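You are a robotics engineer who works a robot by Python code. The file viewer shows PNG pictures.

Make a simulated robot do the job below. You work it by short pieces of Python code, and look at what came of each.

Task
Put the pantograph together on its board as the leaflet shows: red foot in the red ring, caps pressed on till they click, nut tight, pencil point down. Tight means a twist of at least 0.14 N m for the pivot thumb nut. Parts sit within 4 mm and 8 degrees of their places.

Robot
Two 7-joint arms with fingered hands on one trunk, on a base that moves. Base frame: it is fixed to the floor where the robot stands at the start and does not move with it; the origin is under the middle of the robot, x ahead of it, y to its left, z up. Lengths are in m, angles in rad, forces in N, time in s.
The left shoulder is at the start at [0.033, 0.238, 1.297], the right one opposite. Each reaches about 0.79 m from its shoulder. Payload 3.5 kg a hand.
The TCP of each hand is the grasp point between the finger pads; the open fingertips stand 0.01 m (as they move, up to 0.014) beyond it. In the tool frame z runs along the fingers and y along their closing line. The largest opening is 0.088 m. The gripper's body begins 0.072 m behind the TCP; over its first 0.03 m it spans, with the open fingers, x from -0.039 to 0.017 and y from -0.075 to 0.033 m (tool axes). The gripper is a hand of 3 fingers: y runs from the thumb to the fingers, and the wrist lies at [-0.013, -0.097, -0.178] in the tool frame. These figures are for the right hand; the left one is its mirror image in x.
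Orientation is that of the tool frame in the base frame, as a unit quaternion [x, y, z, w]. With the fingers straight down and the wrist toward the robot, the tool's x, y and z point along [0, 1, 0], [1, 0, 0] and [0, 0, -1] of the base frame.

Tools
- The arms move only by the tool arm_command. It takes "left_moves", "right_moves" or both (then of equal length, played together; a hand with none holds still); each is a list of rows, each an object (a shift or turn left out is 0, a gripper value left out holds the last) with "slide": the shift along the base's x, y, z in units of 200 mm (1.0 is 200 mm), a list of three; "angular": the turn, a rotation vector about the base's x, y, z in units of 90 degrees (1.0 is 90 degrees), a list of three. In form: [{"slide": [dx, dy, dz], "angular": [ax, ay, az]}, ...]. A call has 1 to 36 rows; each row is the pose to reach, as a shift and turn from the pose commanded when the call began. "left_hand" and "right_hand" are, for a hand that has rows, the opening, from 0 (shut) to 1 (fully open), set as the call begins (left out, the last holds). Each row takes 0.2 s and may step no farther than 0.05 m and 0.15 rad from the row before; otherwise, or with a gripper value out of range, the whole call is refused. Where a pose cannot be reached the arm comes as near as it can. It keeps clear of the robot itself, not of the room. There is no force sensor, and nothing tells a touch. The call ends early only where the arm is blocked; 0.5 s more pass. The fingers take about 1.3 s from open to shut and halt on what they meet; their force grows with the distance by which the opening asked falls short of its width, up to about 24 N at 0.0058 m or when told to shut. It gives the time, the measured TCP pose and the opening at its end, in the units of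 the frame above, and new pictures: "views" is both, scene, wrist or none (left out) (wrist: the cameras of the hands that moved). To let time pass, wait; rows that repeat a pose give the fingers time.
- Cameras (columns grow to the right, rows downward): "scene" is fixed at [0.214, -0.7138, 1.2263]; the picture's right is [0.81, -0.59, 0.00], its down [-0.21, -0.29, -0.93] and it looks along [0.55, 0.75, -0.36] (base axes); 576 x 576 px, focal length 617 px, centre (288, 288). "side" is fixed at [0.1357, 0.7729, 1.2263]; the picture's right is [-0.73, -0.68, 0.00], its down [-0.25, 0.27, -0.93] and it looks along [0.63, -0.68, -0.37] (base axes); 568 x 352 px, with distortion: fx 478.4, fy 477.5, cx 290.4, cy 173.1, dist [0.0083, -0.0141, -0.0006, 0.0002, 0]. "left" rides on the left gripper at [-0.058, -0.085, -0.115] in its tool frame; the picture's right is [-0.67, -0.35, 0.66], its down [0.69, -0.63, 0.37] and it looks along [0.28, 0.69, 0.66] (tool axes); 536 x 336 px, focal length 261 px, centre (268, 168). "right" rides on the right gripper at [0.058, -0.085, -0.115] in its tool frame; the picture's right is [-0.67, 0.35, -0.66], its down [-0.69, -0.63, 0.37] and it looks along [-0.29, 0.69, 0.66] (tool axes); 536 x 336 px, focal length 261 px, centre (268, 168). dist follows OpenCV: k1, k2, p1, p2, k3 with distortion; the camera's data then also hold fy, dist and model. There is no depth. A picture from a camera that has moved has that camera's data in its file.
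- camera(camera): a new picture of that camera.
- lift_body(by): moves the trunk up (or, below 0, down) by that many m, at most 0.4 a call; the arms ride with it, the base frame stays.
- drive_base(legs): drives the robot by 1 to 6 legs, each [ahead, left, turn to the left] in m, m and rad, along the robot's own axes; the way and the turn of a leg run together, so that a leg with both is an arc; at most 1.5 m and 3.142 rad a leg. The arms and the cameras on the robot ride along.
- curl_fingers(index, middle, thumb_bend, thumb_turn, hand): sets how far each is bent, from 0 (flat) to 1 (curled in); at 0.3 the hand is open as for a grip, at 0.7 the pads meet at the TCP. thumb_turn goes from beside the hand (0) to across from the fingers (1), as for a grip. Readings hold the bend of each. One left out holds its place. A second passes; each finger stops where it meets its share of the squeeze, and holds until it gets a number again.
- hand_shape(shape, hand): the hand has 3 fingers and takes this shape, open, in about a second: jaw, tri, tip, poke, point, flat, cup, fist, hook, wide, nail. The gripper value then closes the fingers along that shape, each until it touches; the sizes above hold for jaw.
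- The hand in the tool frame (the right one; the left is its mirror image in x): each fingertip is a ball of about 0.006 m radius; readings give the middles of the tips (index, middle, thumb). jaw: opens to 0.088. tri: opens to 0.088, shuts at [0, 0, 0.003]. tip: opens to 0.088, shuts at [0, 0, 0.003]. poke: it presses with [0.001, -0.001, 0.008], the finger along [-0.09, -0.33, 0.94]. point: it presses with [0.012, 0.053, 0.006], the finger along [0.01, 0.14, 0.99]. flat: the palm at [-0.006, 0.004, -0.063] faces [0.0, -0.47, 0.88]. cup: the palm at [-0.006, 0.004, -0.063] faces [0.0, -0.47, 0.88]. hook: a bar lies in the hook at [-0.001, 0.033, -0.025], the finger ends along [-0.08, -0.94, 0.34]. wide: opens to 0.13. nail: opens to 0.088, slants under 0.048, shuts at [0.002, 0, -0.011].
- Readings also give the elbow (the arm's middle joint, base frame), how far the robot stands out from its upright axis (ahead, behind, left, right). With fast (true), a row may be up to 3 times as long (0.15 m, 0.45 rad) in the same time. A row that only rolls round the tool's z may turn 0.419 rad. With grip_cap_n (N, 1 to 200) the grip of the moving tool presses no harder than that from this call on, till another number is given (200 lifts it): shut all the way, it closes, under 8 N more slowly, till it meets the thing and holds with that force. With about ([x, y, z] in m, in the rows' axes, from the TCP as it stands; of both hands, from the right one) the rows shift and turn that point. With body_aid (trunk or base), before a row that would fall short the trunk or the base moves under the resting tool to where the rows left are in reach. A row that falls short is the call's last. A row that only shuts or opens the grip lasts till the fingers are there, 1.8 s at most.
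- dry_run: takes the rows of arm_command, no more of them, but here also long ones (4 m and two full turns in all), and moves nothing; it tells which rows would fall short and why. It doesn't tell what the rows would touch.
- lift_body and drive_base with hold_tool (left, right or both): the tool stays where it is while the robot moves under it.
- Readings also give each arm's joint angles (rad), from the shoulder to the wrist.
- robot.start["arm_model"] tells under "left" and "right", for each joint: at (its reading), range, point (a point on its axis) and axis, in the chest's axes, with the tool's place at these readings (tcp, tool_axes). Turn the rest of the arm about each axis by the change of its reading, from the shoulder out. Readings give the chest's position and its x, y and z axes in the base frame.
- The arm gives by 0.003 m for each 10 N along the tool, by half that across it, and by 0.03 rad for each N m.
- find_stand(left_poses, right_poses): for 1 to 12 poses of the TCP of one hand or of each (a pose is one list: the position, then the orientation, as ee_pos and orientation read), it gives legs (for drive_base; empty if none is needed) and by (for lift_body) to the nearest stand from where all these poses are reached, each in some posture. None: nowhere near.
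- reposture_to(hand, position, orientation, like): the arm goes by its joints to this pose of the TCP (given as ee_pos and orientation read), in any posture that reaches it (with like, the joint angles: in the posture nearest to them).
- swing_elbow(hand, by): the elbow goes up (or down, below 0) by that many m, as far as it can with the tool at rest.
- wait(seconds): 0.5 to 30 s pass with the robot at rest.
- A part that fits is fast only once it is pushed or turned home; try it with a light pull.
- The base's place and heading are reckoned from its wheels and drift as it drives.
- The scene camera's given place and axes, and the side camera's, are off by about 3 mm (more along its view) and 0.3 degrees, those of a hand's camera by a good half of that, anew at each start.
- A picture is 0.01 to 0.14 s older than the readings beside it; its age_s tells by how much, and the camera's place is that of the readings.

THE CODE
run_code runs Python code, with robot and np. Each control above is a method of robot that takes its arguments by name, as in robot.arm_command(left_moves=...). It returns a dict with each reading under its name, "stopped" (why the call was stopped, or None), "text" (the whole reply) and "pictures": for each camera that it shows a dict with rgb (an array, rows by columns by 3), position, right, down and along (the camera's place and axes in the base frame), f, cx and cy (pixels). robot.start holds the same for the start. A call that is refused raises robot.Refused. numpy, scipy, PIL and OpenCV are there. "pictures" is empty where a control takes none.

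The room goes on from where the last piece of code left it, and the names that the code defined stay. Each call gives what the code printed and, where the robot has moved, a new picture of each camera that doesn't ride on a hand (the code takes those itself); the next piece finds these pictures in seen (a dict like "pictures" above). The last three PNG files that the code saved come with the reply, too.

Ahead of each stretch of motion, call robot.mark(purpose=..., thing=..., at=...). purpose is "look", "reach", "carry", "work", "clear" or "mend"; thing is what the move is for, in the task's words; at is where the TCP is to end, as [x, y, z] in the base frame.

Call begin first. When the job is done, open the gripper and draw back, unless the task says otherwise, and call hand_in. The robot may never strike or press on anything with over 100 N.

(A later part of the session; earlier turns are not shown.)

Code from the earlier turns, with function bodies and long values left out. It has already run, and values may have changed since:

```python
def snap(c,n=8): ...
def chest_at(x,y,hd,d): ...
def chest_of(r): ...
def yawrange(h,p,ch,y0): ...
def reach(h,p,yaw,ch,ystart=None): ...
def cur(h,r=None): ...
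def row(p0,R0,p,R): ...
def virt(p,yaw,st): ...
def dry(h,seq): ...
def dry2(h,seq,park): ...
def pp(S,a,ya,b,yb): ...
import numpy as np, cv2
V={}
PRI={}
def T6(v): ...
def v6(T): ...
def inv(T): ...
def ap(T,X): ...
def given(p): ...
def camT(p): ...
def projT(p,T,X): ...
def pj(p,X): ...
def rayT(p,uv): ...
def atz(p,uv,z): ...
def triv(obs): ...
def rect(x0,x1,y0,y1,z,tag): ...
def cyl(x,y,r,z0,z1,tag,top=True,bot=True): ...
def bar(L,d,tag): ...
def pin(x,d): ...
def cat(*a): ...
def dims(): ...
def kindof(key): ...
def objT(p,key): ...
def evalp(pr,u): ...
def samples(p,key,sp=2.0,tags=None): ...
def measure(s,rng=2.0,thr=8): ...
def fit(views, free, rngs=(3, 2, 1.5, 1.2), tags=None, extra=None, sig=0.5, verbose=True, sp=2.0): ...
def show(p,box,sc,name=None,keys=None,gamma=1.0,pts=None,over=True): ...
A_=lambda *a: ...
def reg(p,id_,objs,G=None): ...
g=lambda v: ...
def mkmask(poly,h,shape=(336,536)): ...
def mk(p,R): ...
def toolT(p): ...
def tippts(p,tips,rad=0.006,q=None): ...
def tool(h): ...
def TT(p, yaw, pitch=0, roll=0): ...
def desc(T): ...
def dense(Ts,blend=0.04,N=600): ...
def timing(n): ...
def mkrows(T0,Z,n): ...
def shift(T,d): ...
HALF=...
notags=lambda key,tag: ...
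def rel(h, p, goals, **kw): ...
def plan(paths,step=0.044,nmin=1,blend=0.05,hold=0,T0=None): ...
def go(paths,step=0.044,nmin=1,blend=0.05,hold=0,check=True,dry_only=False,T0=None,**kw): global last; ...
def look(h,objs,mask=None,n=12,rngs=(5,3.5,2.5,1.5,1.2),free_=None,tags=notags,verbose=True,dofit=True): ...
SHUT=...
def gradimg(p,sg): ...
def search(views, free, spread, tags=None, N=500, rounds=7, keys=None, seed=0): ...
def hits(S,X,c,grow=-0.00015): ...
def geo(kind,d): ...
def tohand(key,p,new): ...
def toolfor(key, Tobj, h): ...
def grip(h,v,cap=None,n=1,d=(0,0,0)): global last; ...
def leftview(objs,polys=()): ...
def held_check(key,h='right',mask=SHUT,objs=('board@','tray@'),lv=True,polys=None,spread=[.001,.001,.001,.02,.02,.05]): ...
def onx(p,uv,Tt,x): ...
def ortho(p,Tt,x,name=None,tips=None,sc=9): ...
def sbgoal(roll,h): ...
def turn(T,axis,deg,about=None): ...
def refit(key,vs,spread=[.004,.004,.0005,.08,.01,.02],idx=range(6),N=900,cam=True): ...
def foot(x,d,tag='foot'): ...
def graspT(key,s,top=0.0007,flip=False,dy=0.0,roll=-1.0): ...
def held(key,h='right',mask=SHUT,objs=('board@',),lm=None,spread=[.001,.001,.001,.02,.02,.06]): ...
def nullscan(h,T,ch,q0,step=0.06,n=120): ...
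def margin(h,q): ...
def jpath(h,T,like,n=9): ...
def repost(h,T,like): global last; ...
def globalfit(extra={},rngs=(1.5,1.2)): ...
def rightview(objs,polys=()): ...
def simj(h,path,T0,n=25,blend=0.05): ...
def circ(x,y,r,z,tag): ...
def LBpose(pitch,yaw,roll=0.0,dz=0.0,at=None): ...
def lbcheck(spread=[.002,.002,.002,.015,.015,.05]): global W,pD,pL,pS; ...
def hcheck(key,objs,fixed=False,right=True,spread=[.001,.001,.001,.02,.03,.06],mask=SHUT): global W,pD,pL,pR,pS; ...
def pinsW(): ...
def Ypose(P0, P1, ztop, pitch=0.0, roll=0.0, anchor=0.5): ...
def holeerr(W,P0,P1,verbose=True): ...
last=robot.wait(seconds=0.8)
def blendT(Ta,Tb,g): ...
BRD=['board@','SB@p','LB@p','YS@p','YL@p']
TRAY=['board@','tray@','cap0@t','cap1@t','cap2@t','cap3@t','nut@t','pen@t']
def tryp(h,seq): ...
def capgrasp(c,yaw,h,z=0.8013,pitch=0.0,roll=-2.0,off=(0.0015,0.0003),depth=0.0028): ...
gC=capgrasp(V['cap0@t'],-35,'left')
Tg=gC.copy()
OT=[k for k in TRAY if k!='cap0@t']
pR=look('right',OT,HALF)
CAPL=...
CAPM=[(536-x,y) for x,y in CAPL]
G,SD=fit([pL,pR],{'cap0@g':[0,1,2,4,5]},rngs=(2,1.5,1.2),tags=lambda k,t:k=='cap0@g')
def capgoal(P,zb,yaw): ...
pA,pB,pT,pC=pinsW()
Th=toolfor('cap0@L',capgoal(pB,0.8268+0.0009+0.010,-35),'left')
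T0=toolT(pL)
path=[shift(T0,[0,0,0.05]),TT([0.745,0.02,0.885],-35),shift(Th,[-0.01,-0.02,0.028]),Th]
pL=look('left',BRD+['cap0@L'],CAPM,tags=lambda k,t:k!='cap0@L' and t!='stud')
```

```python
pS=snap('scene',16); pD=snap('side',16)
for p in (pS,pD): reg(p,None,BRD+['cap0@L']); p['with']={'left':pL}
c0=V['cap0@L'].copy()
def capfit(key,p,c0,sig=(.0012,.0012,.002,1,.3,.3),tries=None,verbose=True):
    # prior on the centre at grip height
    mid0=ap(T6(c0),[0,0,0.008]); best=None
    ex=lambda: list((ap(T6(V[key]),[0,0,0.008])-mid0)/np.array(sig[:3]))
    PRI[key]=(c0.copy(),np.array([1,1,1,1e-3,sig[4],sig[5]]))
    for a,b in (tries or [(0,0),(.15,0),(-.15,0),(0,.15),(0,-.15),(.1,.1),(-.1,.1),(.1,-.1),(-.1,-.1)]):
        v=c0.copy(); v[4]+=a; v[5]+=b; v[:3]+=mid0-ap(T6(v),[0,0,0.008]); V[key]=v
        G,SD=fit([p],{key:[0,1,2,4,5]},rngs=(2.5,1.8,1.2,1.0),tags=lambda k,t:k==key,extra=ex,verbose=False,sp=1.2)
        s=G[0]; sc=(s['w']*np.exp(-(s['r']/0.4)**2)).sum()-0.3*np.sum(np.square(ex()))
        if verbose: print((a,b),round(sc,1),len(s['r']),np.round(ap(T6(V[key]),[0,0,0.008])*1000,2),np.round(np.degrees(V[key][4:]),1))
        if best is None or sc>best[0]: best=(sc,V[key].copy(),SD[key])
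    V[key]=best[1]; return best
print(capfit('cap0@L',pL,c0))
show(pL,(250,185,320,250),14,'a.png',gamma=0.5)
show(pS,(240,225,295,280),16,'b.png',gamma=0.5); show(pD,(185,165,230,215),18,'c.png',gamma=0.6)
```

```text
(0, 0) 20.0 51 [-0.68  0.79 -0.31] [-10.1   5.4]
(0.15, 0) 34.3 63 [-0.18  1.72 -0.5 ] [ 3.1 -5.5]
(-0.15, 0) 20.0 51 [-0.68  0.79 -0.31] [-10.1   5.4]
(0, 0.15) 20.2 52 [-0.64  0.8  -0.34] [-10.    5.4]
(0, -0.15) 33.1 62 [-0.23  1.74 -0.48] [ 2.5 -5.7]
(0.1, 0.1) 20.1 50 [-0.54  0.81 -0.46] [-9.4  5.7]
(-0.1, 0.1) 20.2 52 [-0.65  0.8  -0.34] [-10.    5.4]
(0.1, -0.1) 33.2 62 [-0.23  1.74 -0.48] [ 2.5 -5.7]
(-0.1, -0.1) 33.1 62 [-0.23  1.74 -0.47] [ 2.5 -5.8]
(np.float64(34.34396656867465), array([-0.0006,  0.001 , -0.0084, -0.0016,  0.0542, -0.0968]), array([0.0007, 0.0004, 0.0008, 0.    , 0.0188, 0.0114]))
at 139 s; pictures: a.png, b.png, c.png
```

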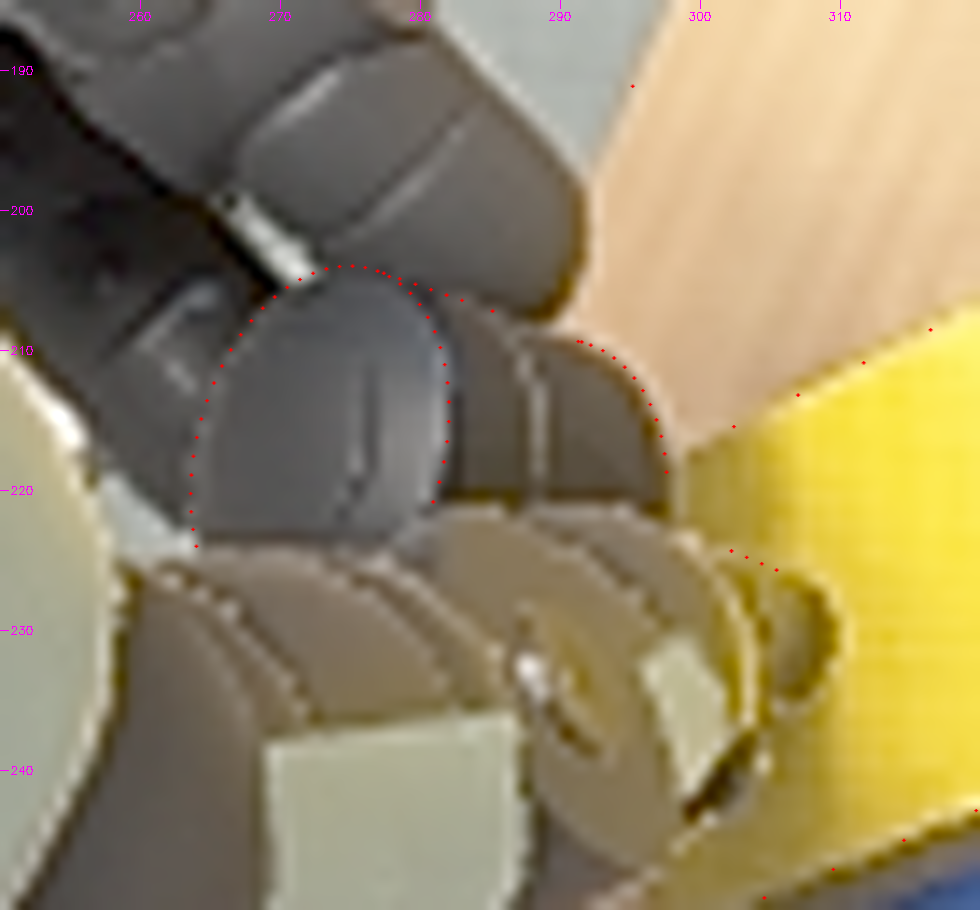

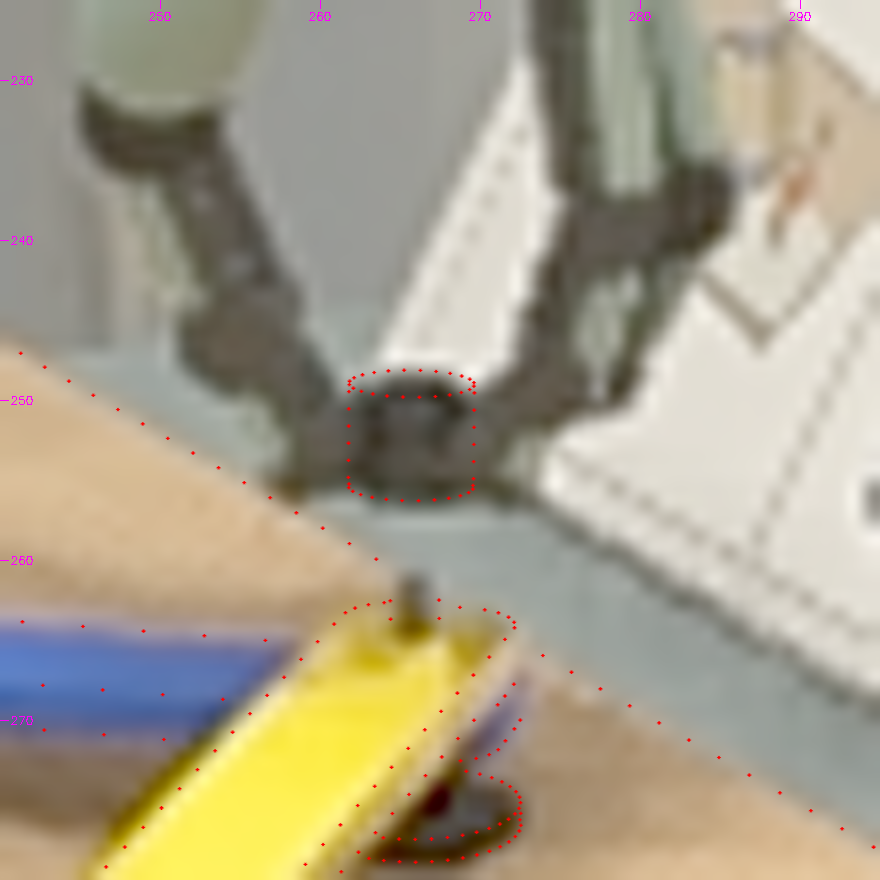

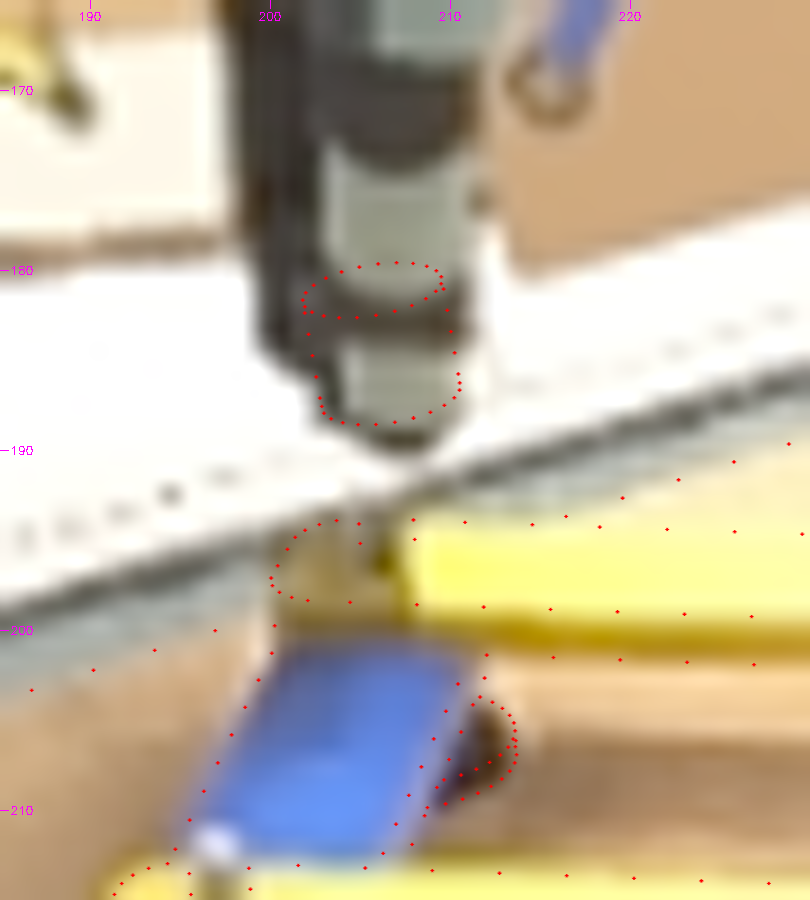

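```python
def caperr(W,P,zref=0.8187+0.0009):
    d=W[:3,3]-P; z=W[:3,2]
    print('cap bottom - pin mm',np.round(d[:2]*1000,2),'above seat %.2f'%((W[2,3]-zref)*1000),'top %.2f'%((ap(W,[0,0,0.0129])[2]-0.0129-zref)*1000),'axis lean deg',np.round(np.degrees(z[:2]),1))
W=objT(pL,'cap0@L'); caperr(W,pB)
T0=toolT(pL)
T1=toolfor('cap0@L',capgoal(pB,0.8268+0.0009+0.002,np.degrees(v6(W)[3])),'left'); print(desc(T1))
go({'left':[T1]},T0={'left':T0},nmin=4)
def capcheck(key,h,P,objs,tries=None,mask=None):
    global pH,pS,pD,W
    pH=look(h,objs+[key],mask or CAPM,tags=lambda k,t:k!=key and t!='stud')
    c0=V[key].copy(); b=capfit(key,pH,c0,verbose=False,tries=tries)
    print('score %.1f'%b[0],'in-hand change',np.round((ap(T6(V[key]),[0,0,0.008])-ap(T6(c0),[0,0,0.008]))*1000,2),np.round(np.degrees(V[key][4:]-c0[4:]),1))
    W=objT(pH,key); caperr(W,P)
    pS=snap('scene',16); pD=snap('side',16)
    for p in (pS,pD): reg(p,None,objs+[key]); p['with']={h:pH}
    u=pj(pH,W[:3,3]); show(pH,(u[0]-45,u[1]-40,u[0]+45,u[1]+40),11,'a.png',gamma=0.5)
    u=pj(pS,W[:3,3]); show(pS,(u[0]-25,u[1]-25,u[0]+25,u[1]+25),16,'b.png',gamma=0.5)
    u=pj(pD,W[:3,3]); show(pD,(u[0]-25,u[1]-25,u[0]+25,u[1]+25),16,'c.png',gamma=0.6)
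capcheck('cap0@L','left',pB,BRD)
```

```text
cap bottom - pin mm [-1.   -1.07] above seat 19.19 top 19.13 axis lean deg [4.2 3.8]
p=[0.8554 0.2389 0.8392] yaw=-35.02 tilt(about x -3.27, about y 5.59)
left p=[0.8558 0.2416 0.8391] yaw=-34.93 tilt(about x -3.16, about y 5.33) | err mm [ 0.36  2.67 -0.1 ] mrad [-2.5  4.2  1.3] | ee-cam [ 0.  -0.8 -0.5] w 0.0109 elbow [0.5766, 0.4756, 1.1432] tips [[-0.005, 0.0102, 0.0038], [0.0103, 0.0115, 0.004], [-0.0005, -0.0108, 0.0019]]
t 139.7 chest [0.2713, 0.0306, 1.1347] base [0.2533, 0.0376, -0.162]
  left106 board@:32/0.07 LB@p:48/0.09 YL@p:88/0.09
left106 n [ 0.0017 -0.0008 -0.0001  0.0012 -0.0008  0.0021] sd [0.0002 0.0002 0.0003 0.0007 0.001  0.0011] p=[0.8549 0.24   0.8384] yaw=-35.05 tilt(about x -3.24, about y 5.38)
score 40.0 in-hand change [ 0.13  0.67 -0.7 ] [ 1.  -2.5]
cap bottom - pin mm [-0.27  1.42] above seat 8.67 top 8.65 axis lean deg [2.4 1.6]
at 140 s; pictures: scene, side, a.png, b.png, c.png
```

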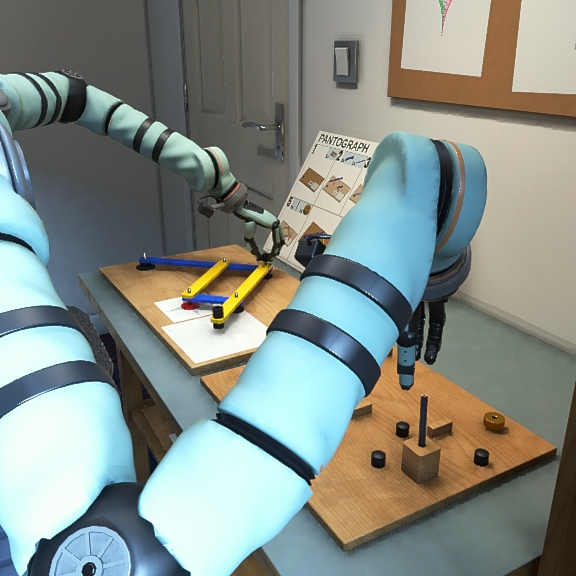

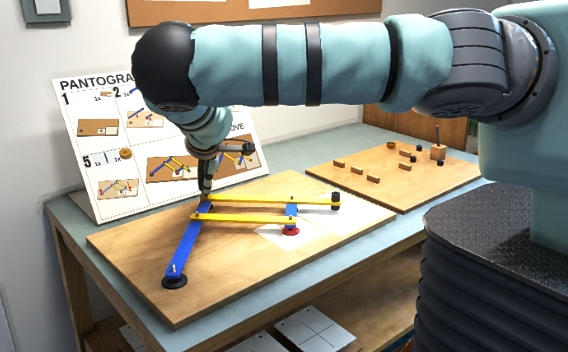

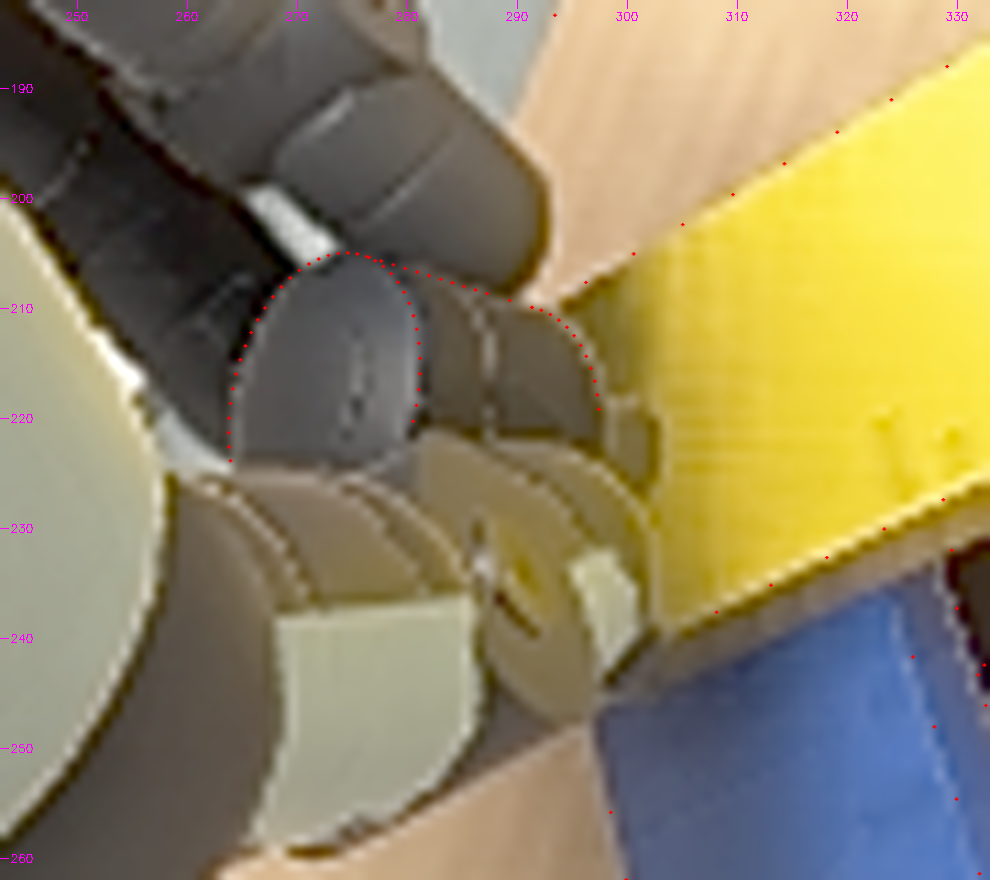

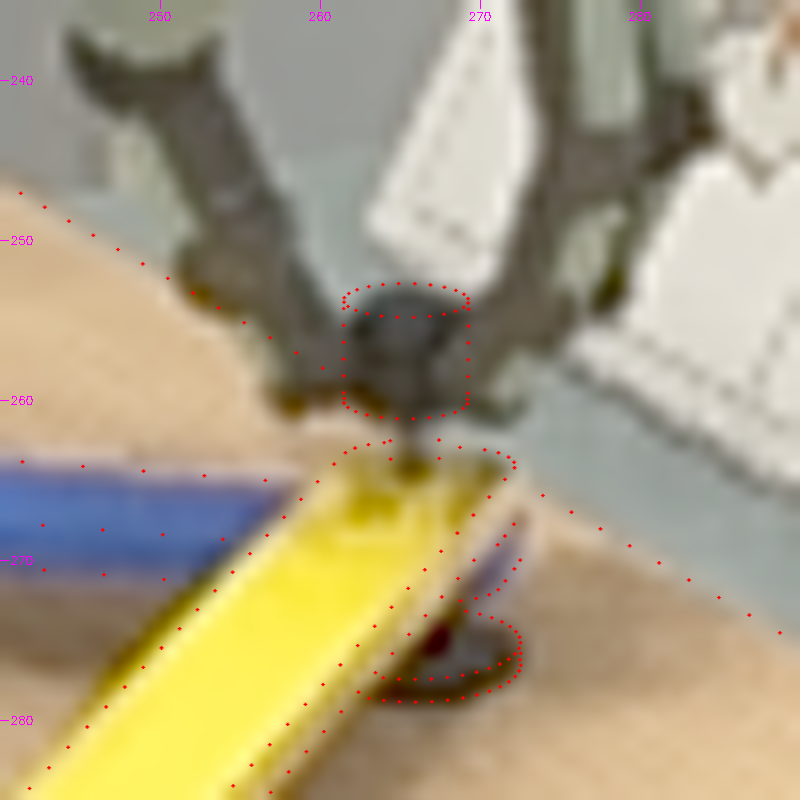

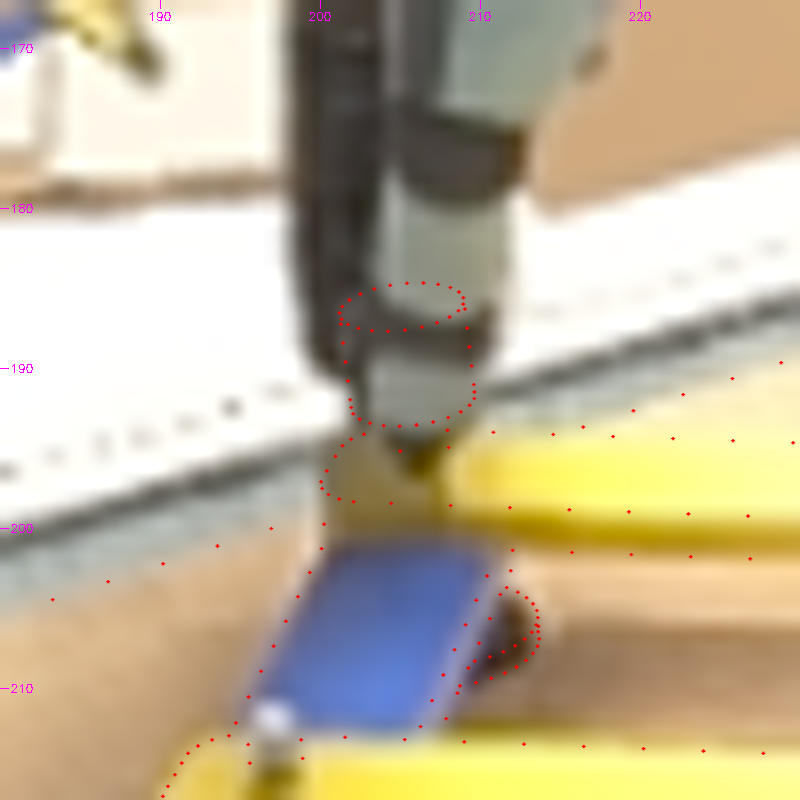

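```python
T0=toolT(pH)
Tc=toolfor('cap0@L',capgoal(pB,W[2,3],np.degrees(v6(W)[3])),'left'); Tc=blendT(T0,Tc,0.8)
go({'left':[shift(Tc,[0,0,-0.0005]),shift(Tc,[0,0,-0.0055])]},T0={'left':T0},nmin=5,blend=0.0005)
capcheck('cap0@L','left',pB,BRD)
```

```text
left p=[0.856  0.2391 0.8332] yaw=-35.17 tilt(about x -3.88, about y 7.42) | err mm [1.17 0.46 0.43] mrad [0.4 3.6 0.4] | ee-cam [-1.5  0.4  1.9] w 0.0112 elbow [0.5726, 0.474, 1.1339] tips [[-0.005, 0.0102, 0.0038], [0.0084, 0.0102, 0.003], [-0.0005, -0.0108, 0.0019]]
t 141.1 chest [0.2715, 0.0306, 1.1347] base [0.2533, 0.0376, -0.162]
  left107 board@:31/0.10 LB@p:50/0.13 YL@p:87/0.07
left107 n [ 0.0008 -0.0007 -0.0011 -0.0004  0.0009  0.0008] sd [0.0002 0.0002 0.0003 0.0007 0.001  0.0011] p=[0.8547 0.2382 0.8334] yaw=-35.21 tilt(about x -3.88, about y 7.35)
score 36.8 in-hand change [-0.45 -0.45  0.72] [-1.6  4.4]
cap bottom - pin mm [-0.44 -0.  ] above seat 4.35 top 4.32 axis lean deg [-3.1 -2.4]
at 141 s; pictures: scene, side, a.png, b.png, c.png
```

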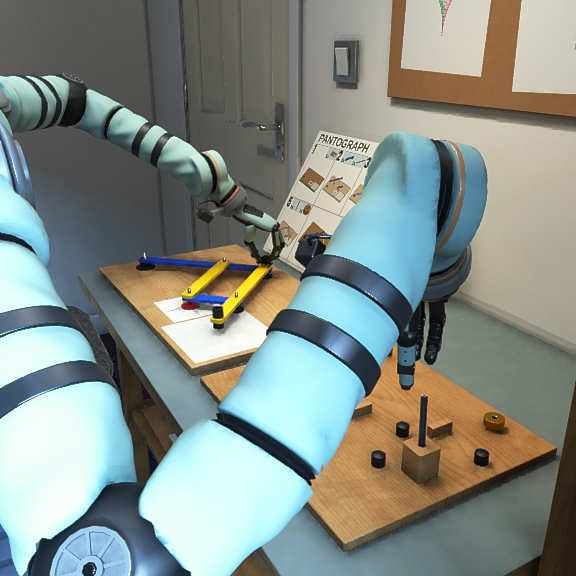

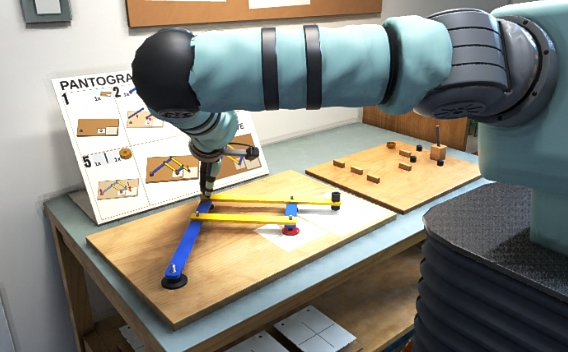

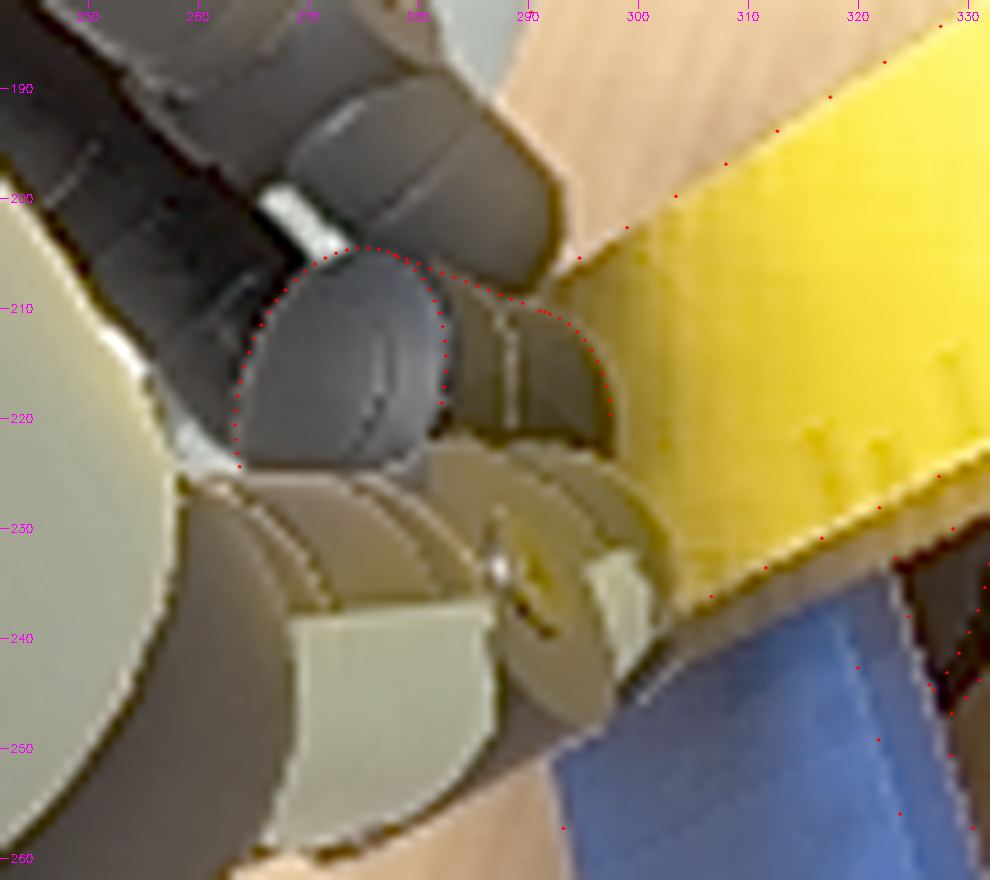

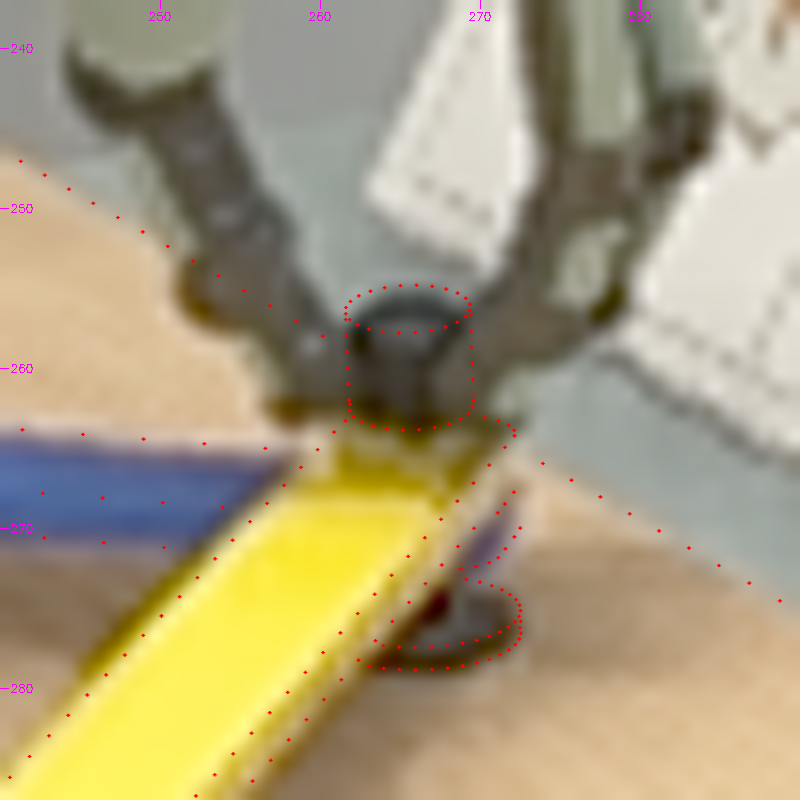

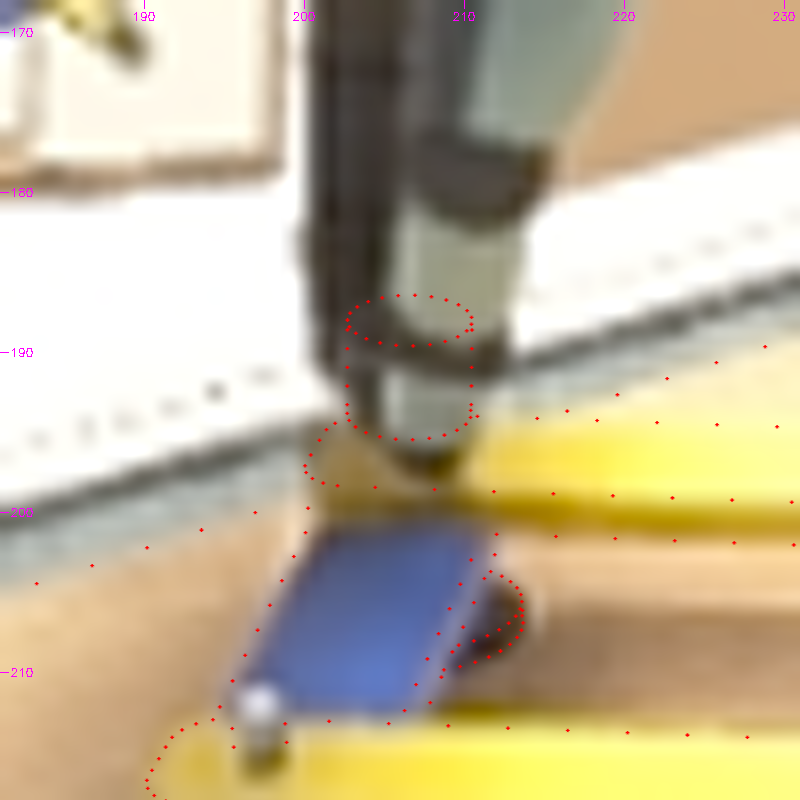

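```python
T0=toolT(pH)
robot.mark(purpose='work',thing='cap',at=[float(v) for v in T0[:3,3]-[0,0,0.007]])
Tc=turn(T0,T0[:3,1],0,about=W[:3,3])
Tc=blendT(T0,toolfor('cap0@L',capgoal(pB,W[2,3],np.degrees(v6(W)[3])),'left'),0.9)
go({'left':[shift(Tc,[0,0,-0.003]),shift(Tc,[0,0,-0.0075])]},T0={'left':T0},nmin=5,blend=0.0005,left_hand=0.07,grip_cap_n=12)
capcheck('cap0@L','left',pB,BRD)
```

```text
left p=[0.8562 0.24   0.8303] yaw=-34.95 tilt(about x -3.29, about y 4.32) | err mm [0.73 1.43 4.24] mrad [ 0.4 -9.7  1.9] | ee-cam [-0.4 -2.1 -0.7] w 0.0103 elbow [0.5779, 0.4733, 1.1371] tips [[-0.0042, 0.0087, 0.0027], [0.011, 0.0107, 0.0029], [-0.0001, -0.0097, 0.0024]]
t 142.5 chest [0.27, 0.0308, 1.1334] base [0.2533, 0.0376, -0.162]
  left108 board@:29/0.13 LB@p:45/0.10 YL@p:85/0.07
left108 n [ 0.0013 -0.0008 -0.0005 -0.0012 -0.0008 -0.0006] sd [0.0002 0.0002 0.0003 0.0007 0.0011 0.0011] p=[0.8552 0.239  0.8299] yaw=-34.87 tilt(about x -3.33, about y 4.31)
score 31.6 in-hand change [-0.12 -0.15  1.49] [-0.1 -0.6]
cap bottom - pin mm [-0.66  0.27] above seat 2.19 top 2.19 axis lean deg [-0.7  0.3]
at 143 s; pictures: scene, side, a.png, b.png, c.png
```

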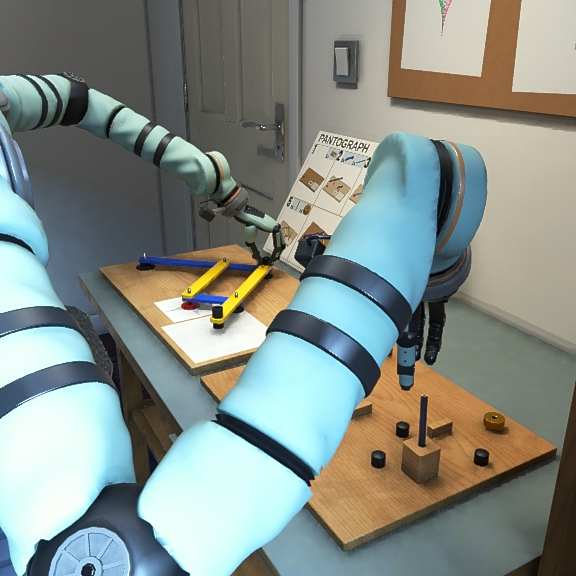

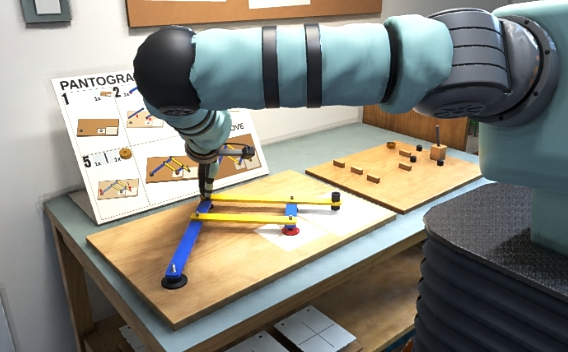

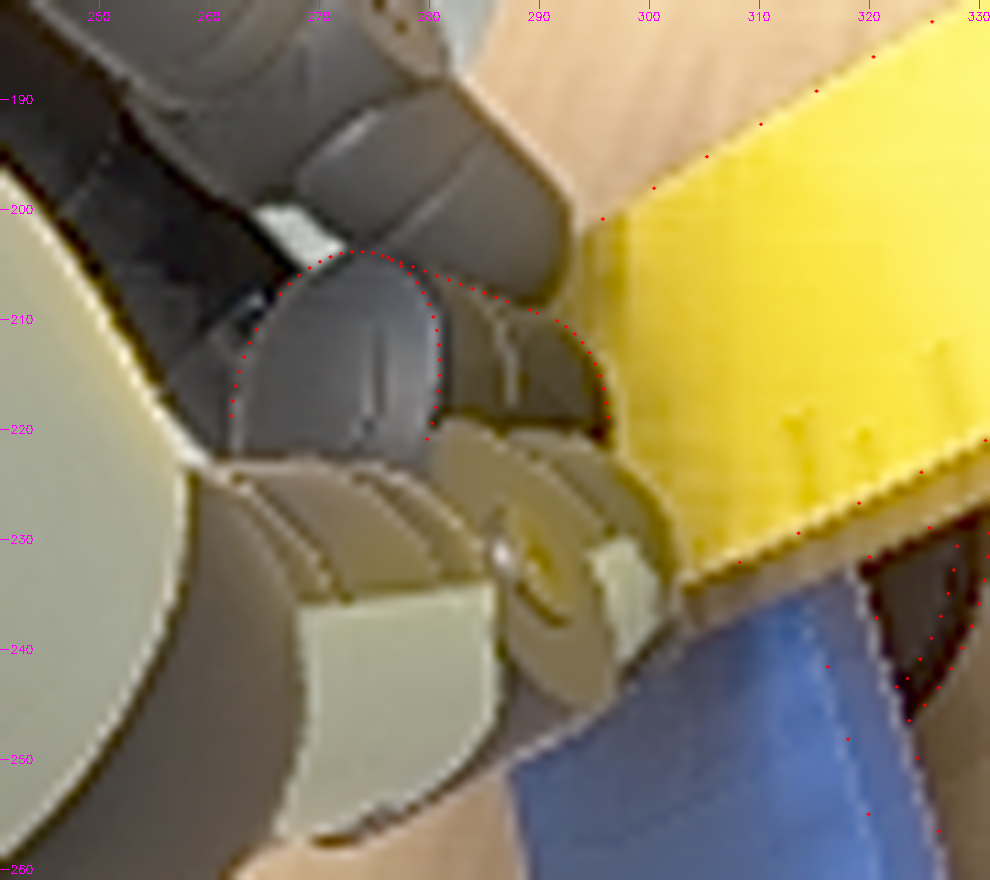

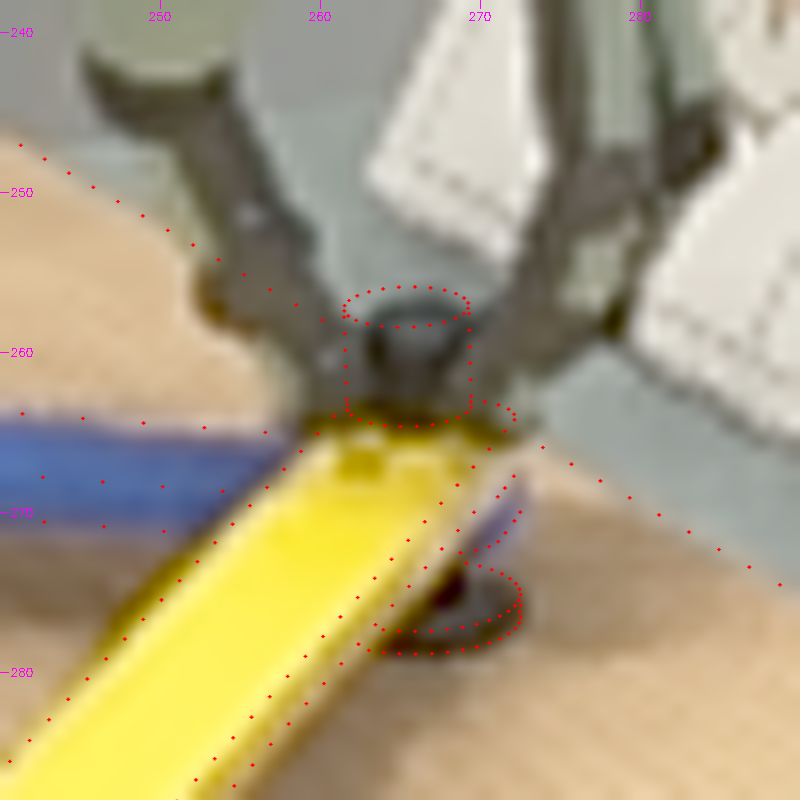

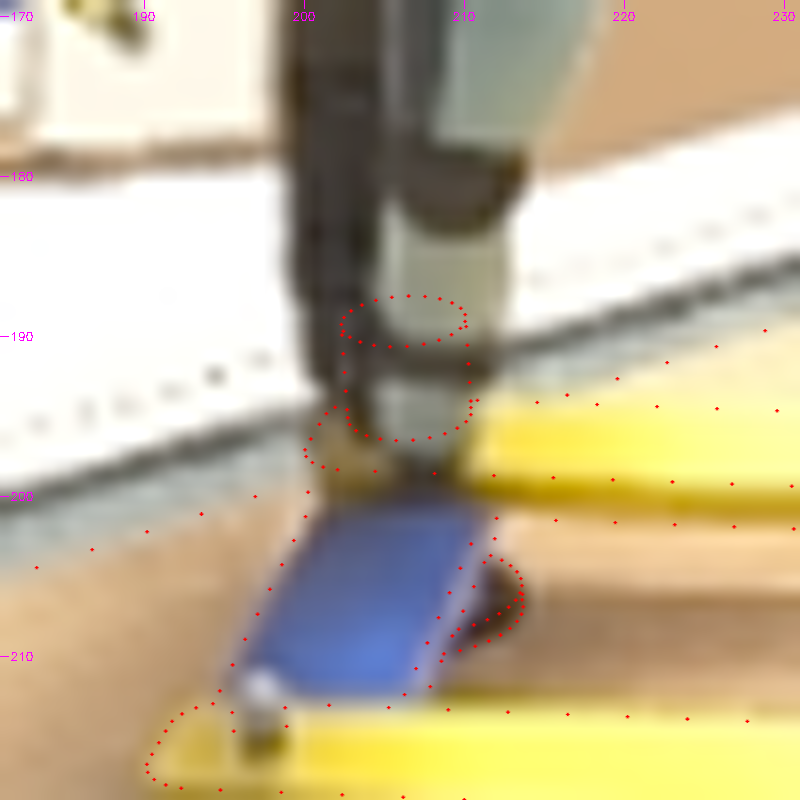

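```python
T0=toolT(pH); pH0=pH; pS0=pS; pD0=pD
go({'left':[shift(T0,[0,0,0.0068])]},T0={'left':T0},nmin=4)
def barlift(keys,vs):
    old={k:V[k].copy() for k in keys}
    G,SD=fit(vs,{k:None for k in keys},rngs=(3,2,1.5,1.2),tags=lambda k,t:k in keys and t!='stud',verbose=False)
    a=V['d_a'][0]; b=V['d_b'][0]; out={}
    for k in keys:
        L={'LB':a+b,'YL':a,'YS':a,'SB':b}[k[:2]]
        print(k,'end shifts mm',[np.round((ap(T6(V[k]),[s,0,0])-ap(T6(old[k]),[s,0,0]))*1000,2).tolist() for s in (0,L)]); out[k]=V[k].copy(); V[k]=old[k]
    return out
pS=snap('scene',16); pD=snap('side',16)
for p in (pS,pD): reg(p,None,BRD)
barlift(['LB@p','YL@p'],[pS,pD])
pH=look('left',BRD+['cap0@L'],CAPM,tags=lambda k,t:k!='cap0@L' and t!='stud')
u=pj(pH,pB); show(pH,(u[0]-60,u[1]-50,u[0]+40,u[1]+30),10,'a.png',gamma=0.5)
u=pj(pS,pB); show(pS,(u[0]-25,u[1]-25,u[0]+25,u[1]+25),16,'b.png',gamma=0.5)
```

```text
left p=[0.8547 0.2396 0.8336] yaw=-34.91 tilt(about x -3.28, about y 4.32) | err mm [-0.43  0.67 -3.05] mrad [ 0.5  0.6 -0.7] | ee-cam [ 0.5  0.5 -1.3] w 0.0099 elbow [0.5785, 0.4721, 1.1389] tips [[-0.0042, 0.0087, 0.0027], [0.011, 0.0107, 0.0029], [-0.0006, -0.0098, 0.0024]]
t 143.7 chest [0.2715, 0.0313, 1.135] base [0.2533, 0.0376, -0.162]
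LB@p end shifts mm [[0.21, -0.3, -0.17], [0.59, 0.04, -0.67]]
YL@p end shifts mm [[0.75, -0.74, -0.4], [0.13, 0.04, -0.09]]
  left109 board@:31/0.13 LB@p:48/0.12 YL@p:86/0.08
left109 n [ 0.0014  0.      0.0003 -0.0007 -0.0011 -0.0003] sd [0.0002 0.0002 0.0003 0.0007 0.0011 0.0011] p=[0.8542 0.2392 0.8325] yaw=-34.85 tilt(about x -3.33, about y 4.33)
at 144 s; pictures: scene, side, a.png, b.png
```

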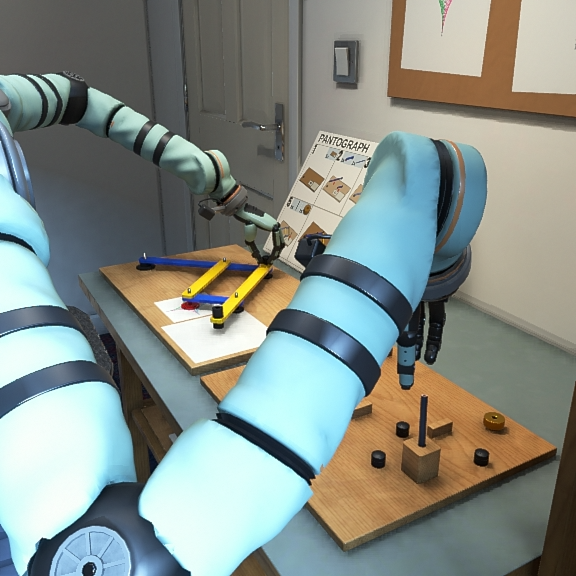

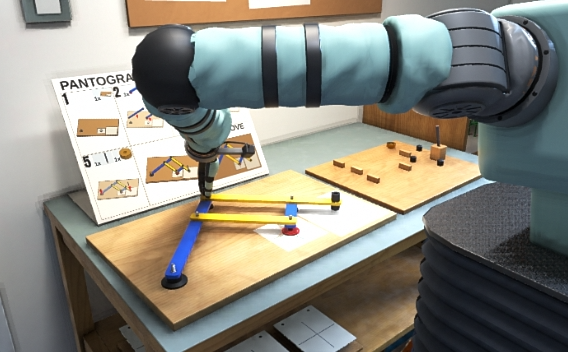

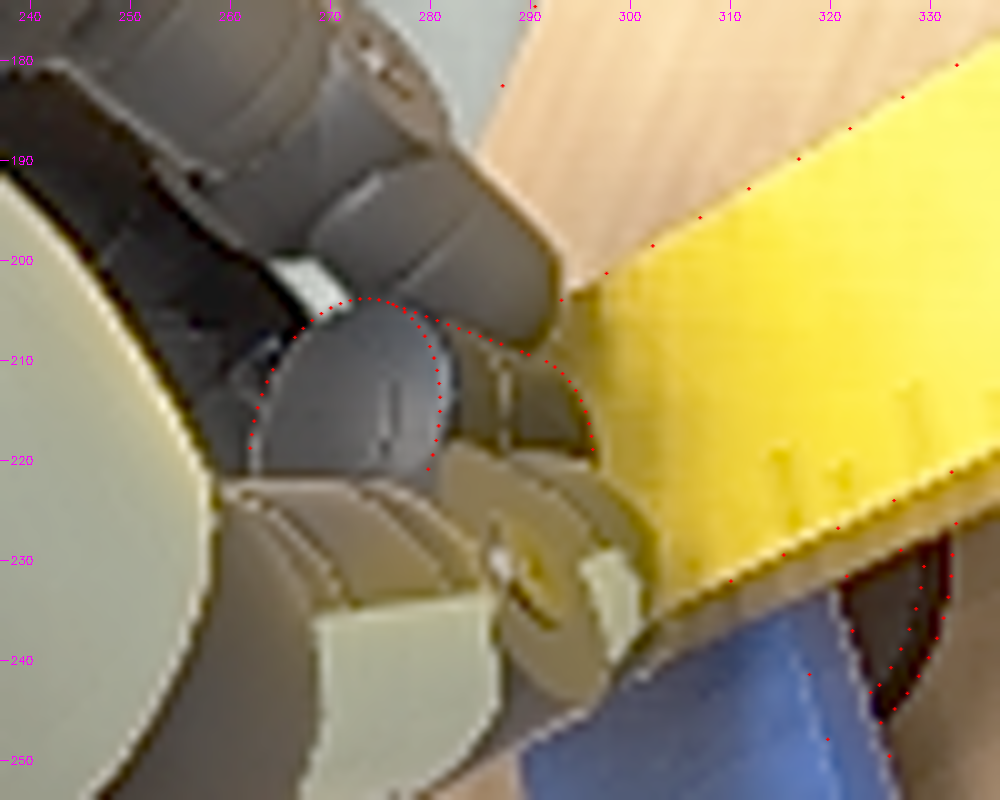

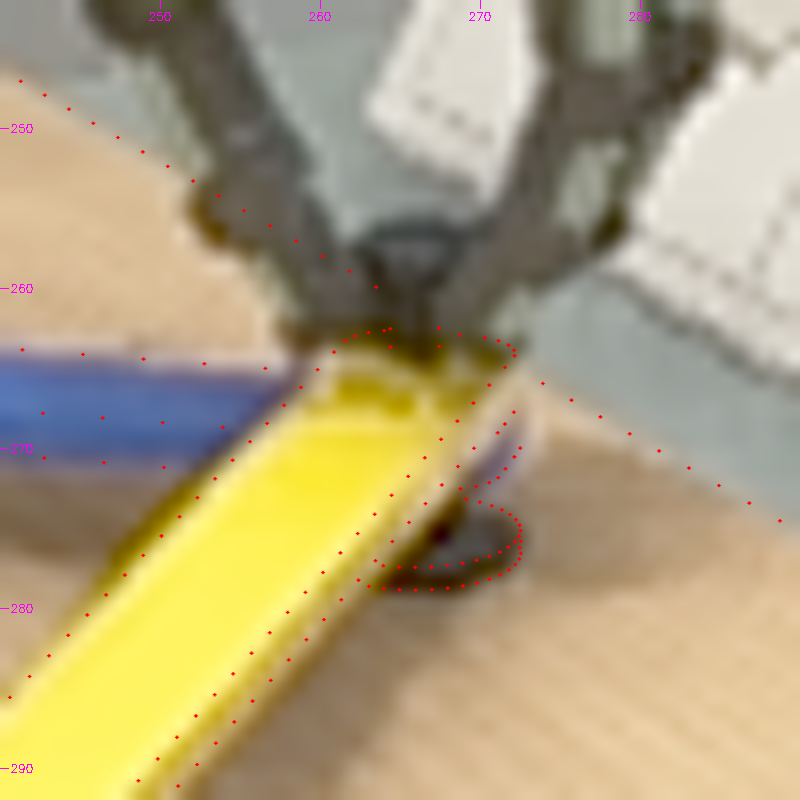

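```python
T0=toolT(pH)
def pressT(P,ztip,yaw,h):
    # shut fingertips' lowest level at ztip, centred on P
    T=TT([0,0,0],yaw,0,-2.0); ox=0.0014 if h=='left' else -0.0014
    T[:3,3]=np.array([P[0],P[1],ztip])-T[:3,:3]@np.array([ox,0.0008,0.0088]); return T
Tu=pressT(pB,0.8385,-35,'left'); print(desc(Tu))
robot.mark(purpose='mend',thing='cap',at=[float(v) for v in Tu[:3,3]])
a=plan({'left':[shift(T0,[0,0,0.006]),Tu]},nmin=4,blend=0.003,T0={'left':T0})
a['left_moves']=[{'slide':[0,0,-0.0015/0.2]}]*2+a['left_moves']
last=robot.arm_command(**a,left_hand=0.28,grip_cap_n=24); print(last['left_grip_width'],last['stopped'])
V['cap0@p']=np.array([pB[0],pB[1],0.8216,0,0,0])
pH=look('left',BRD,HALF)
def capz(key,vs,verbose=True):
    PRI[key]=(V[key].copy(),np.array([.0004,.0004,.01,1,.03,.03]))
    for p in vs:
        if key not in p['objs']: p['objs']=p['objs']+[key]
    best=None; v0=V[key].copy()
    for dz in (-.002,-.001,0,.001,.002):
        V[key]=v0+[0,0,dz,0,0,0]
        G,SD=fit(vs,{key:[0,1,2,4,5]},rngs=(1.5,1.2,1.0),tags=lambda k,t:k==key,verbose=False,sp=1.2)
        sc=sum((s['w']*np.exp(-(s['r']/0.4)**2)).sum() for s in G)
        if best is None or sc>best[0]: best=(sc,V[key].copy(),SD[key])
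    V[key]=best[1]
    if verbose: print(key,'score %.1f'%best[0],'above seat mm %.2f'%((V[key][2]-0.8196)*1000),'xy',np.round((V[key]-v0)[:2]*1000,2),'tilt',np.round(np.degrees(V[key][4:]),1),'sd z %.2f'%(best[2][2]*1000))
pH['mask']=mkmask([(536-x,y) for x,y in [(0,150),(58,178),(136,122),(186,110),(206,116),(246,135),(262,158),(285,175),(291,192),(285,203),(272,214),(258,214),(258,232),(277,232),(300,230),(311,238),(312,256),(272,278),(226,280),(170,238),(151,290),(111,336),(0,336)]],'left')
capz('cap0@p',[pH])
u=pj(pH,pB); show(pH,(u[0]-70,u[1]-60,u[0]+30,u[1]+30),10,'a.png',gamma=0.5)
pS=snap('scene',16); reg(pS,None,BRD+['cap0@p']); u=pj(pS,pB); show(pS,(u[0]-25,u[1]-30,u[0]+25,u[1]+20),16,'b.png',gamma=0.5)
pD=snap('side',16); reg(pD,None,BRD+['cap0@p']); u=pj(pD,pB); show(pD,(u[0]-25,u[1]-30,u[0]+25,u[1]+20),16,'c.png',gamma=0.6)
```

```text
p=[0.8556 0.2396 0.8473] yaw=-35.00 tilt(about x -2.00, about y -0.00)
0.0247 None
  left110 board@:38/0.29 LB@p:47/0.17 YL@p:89/0.12
left110 n [ 0.0012 -0.0004 -0.0005 -0.0028 -0.0034  0.0006] sd [0.0002 0.0002 0.0004 0.0007 0.0011 0.0011] p=[0.8565 0.2393 0.8476] yaw=-35.20 tilt(about x -1.94, about y -0.12)
cap0@p score 63.7 above seat mm 0.86 xy [-0.2   0.49] tilt [ 1.4 -0.4] sd z 0.44
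at 145 s; pictures: scene, side, a.png, b.png, c.png
```

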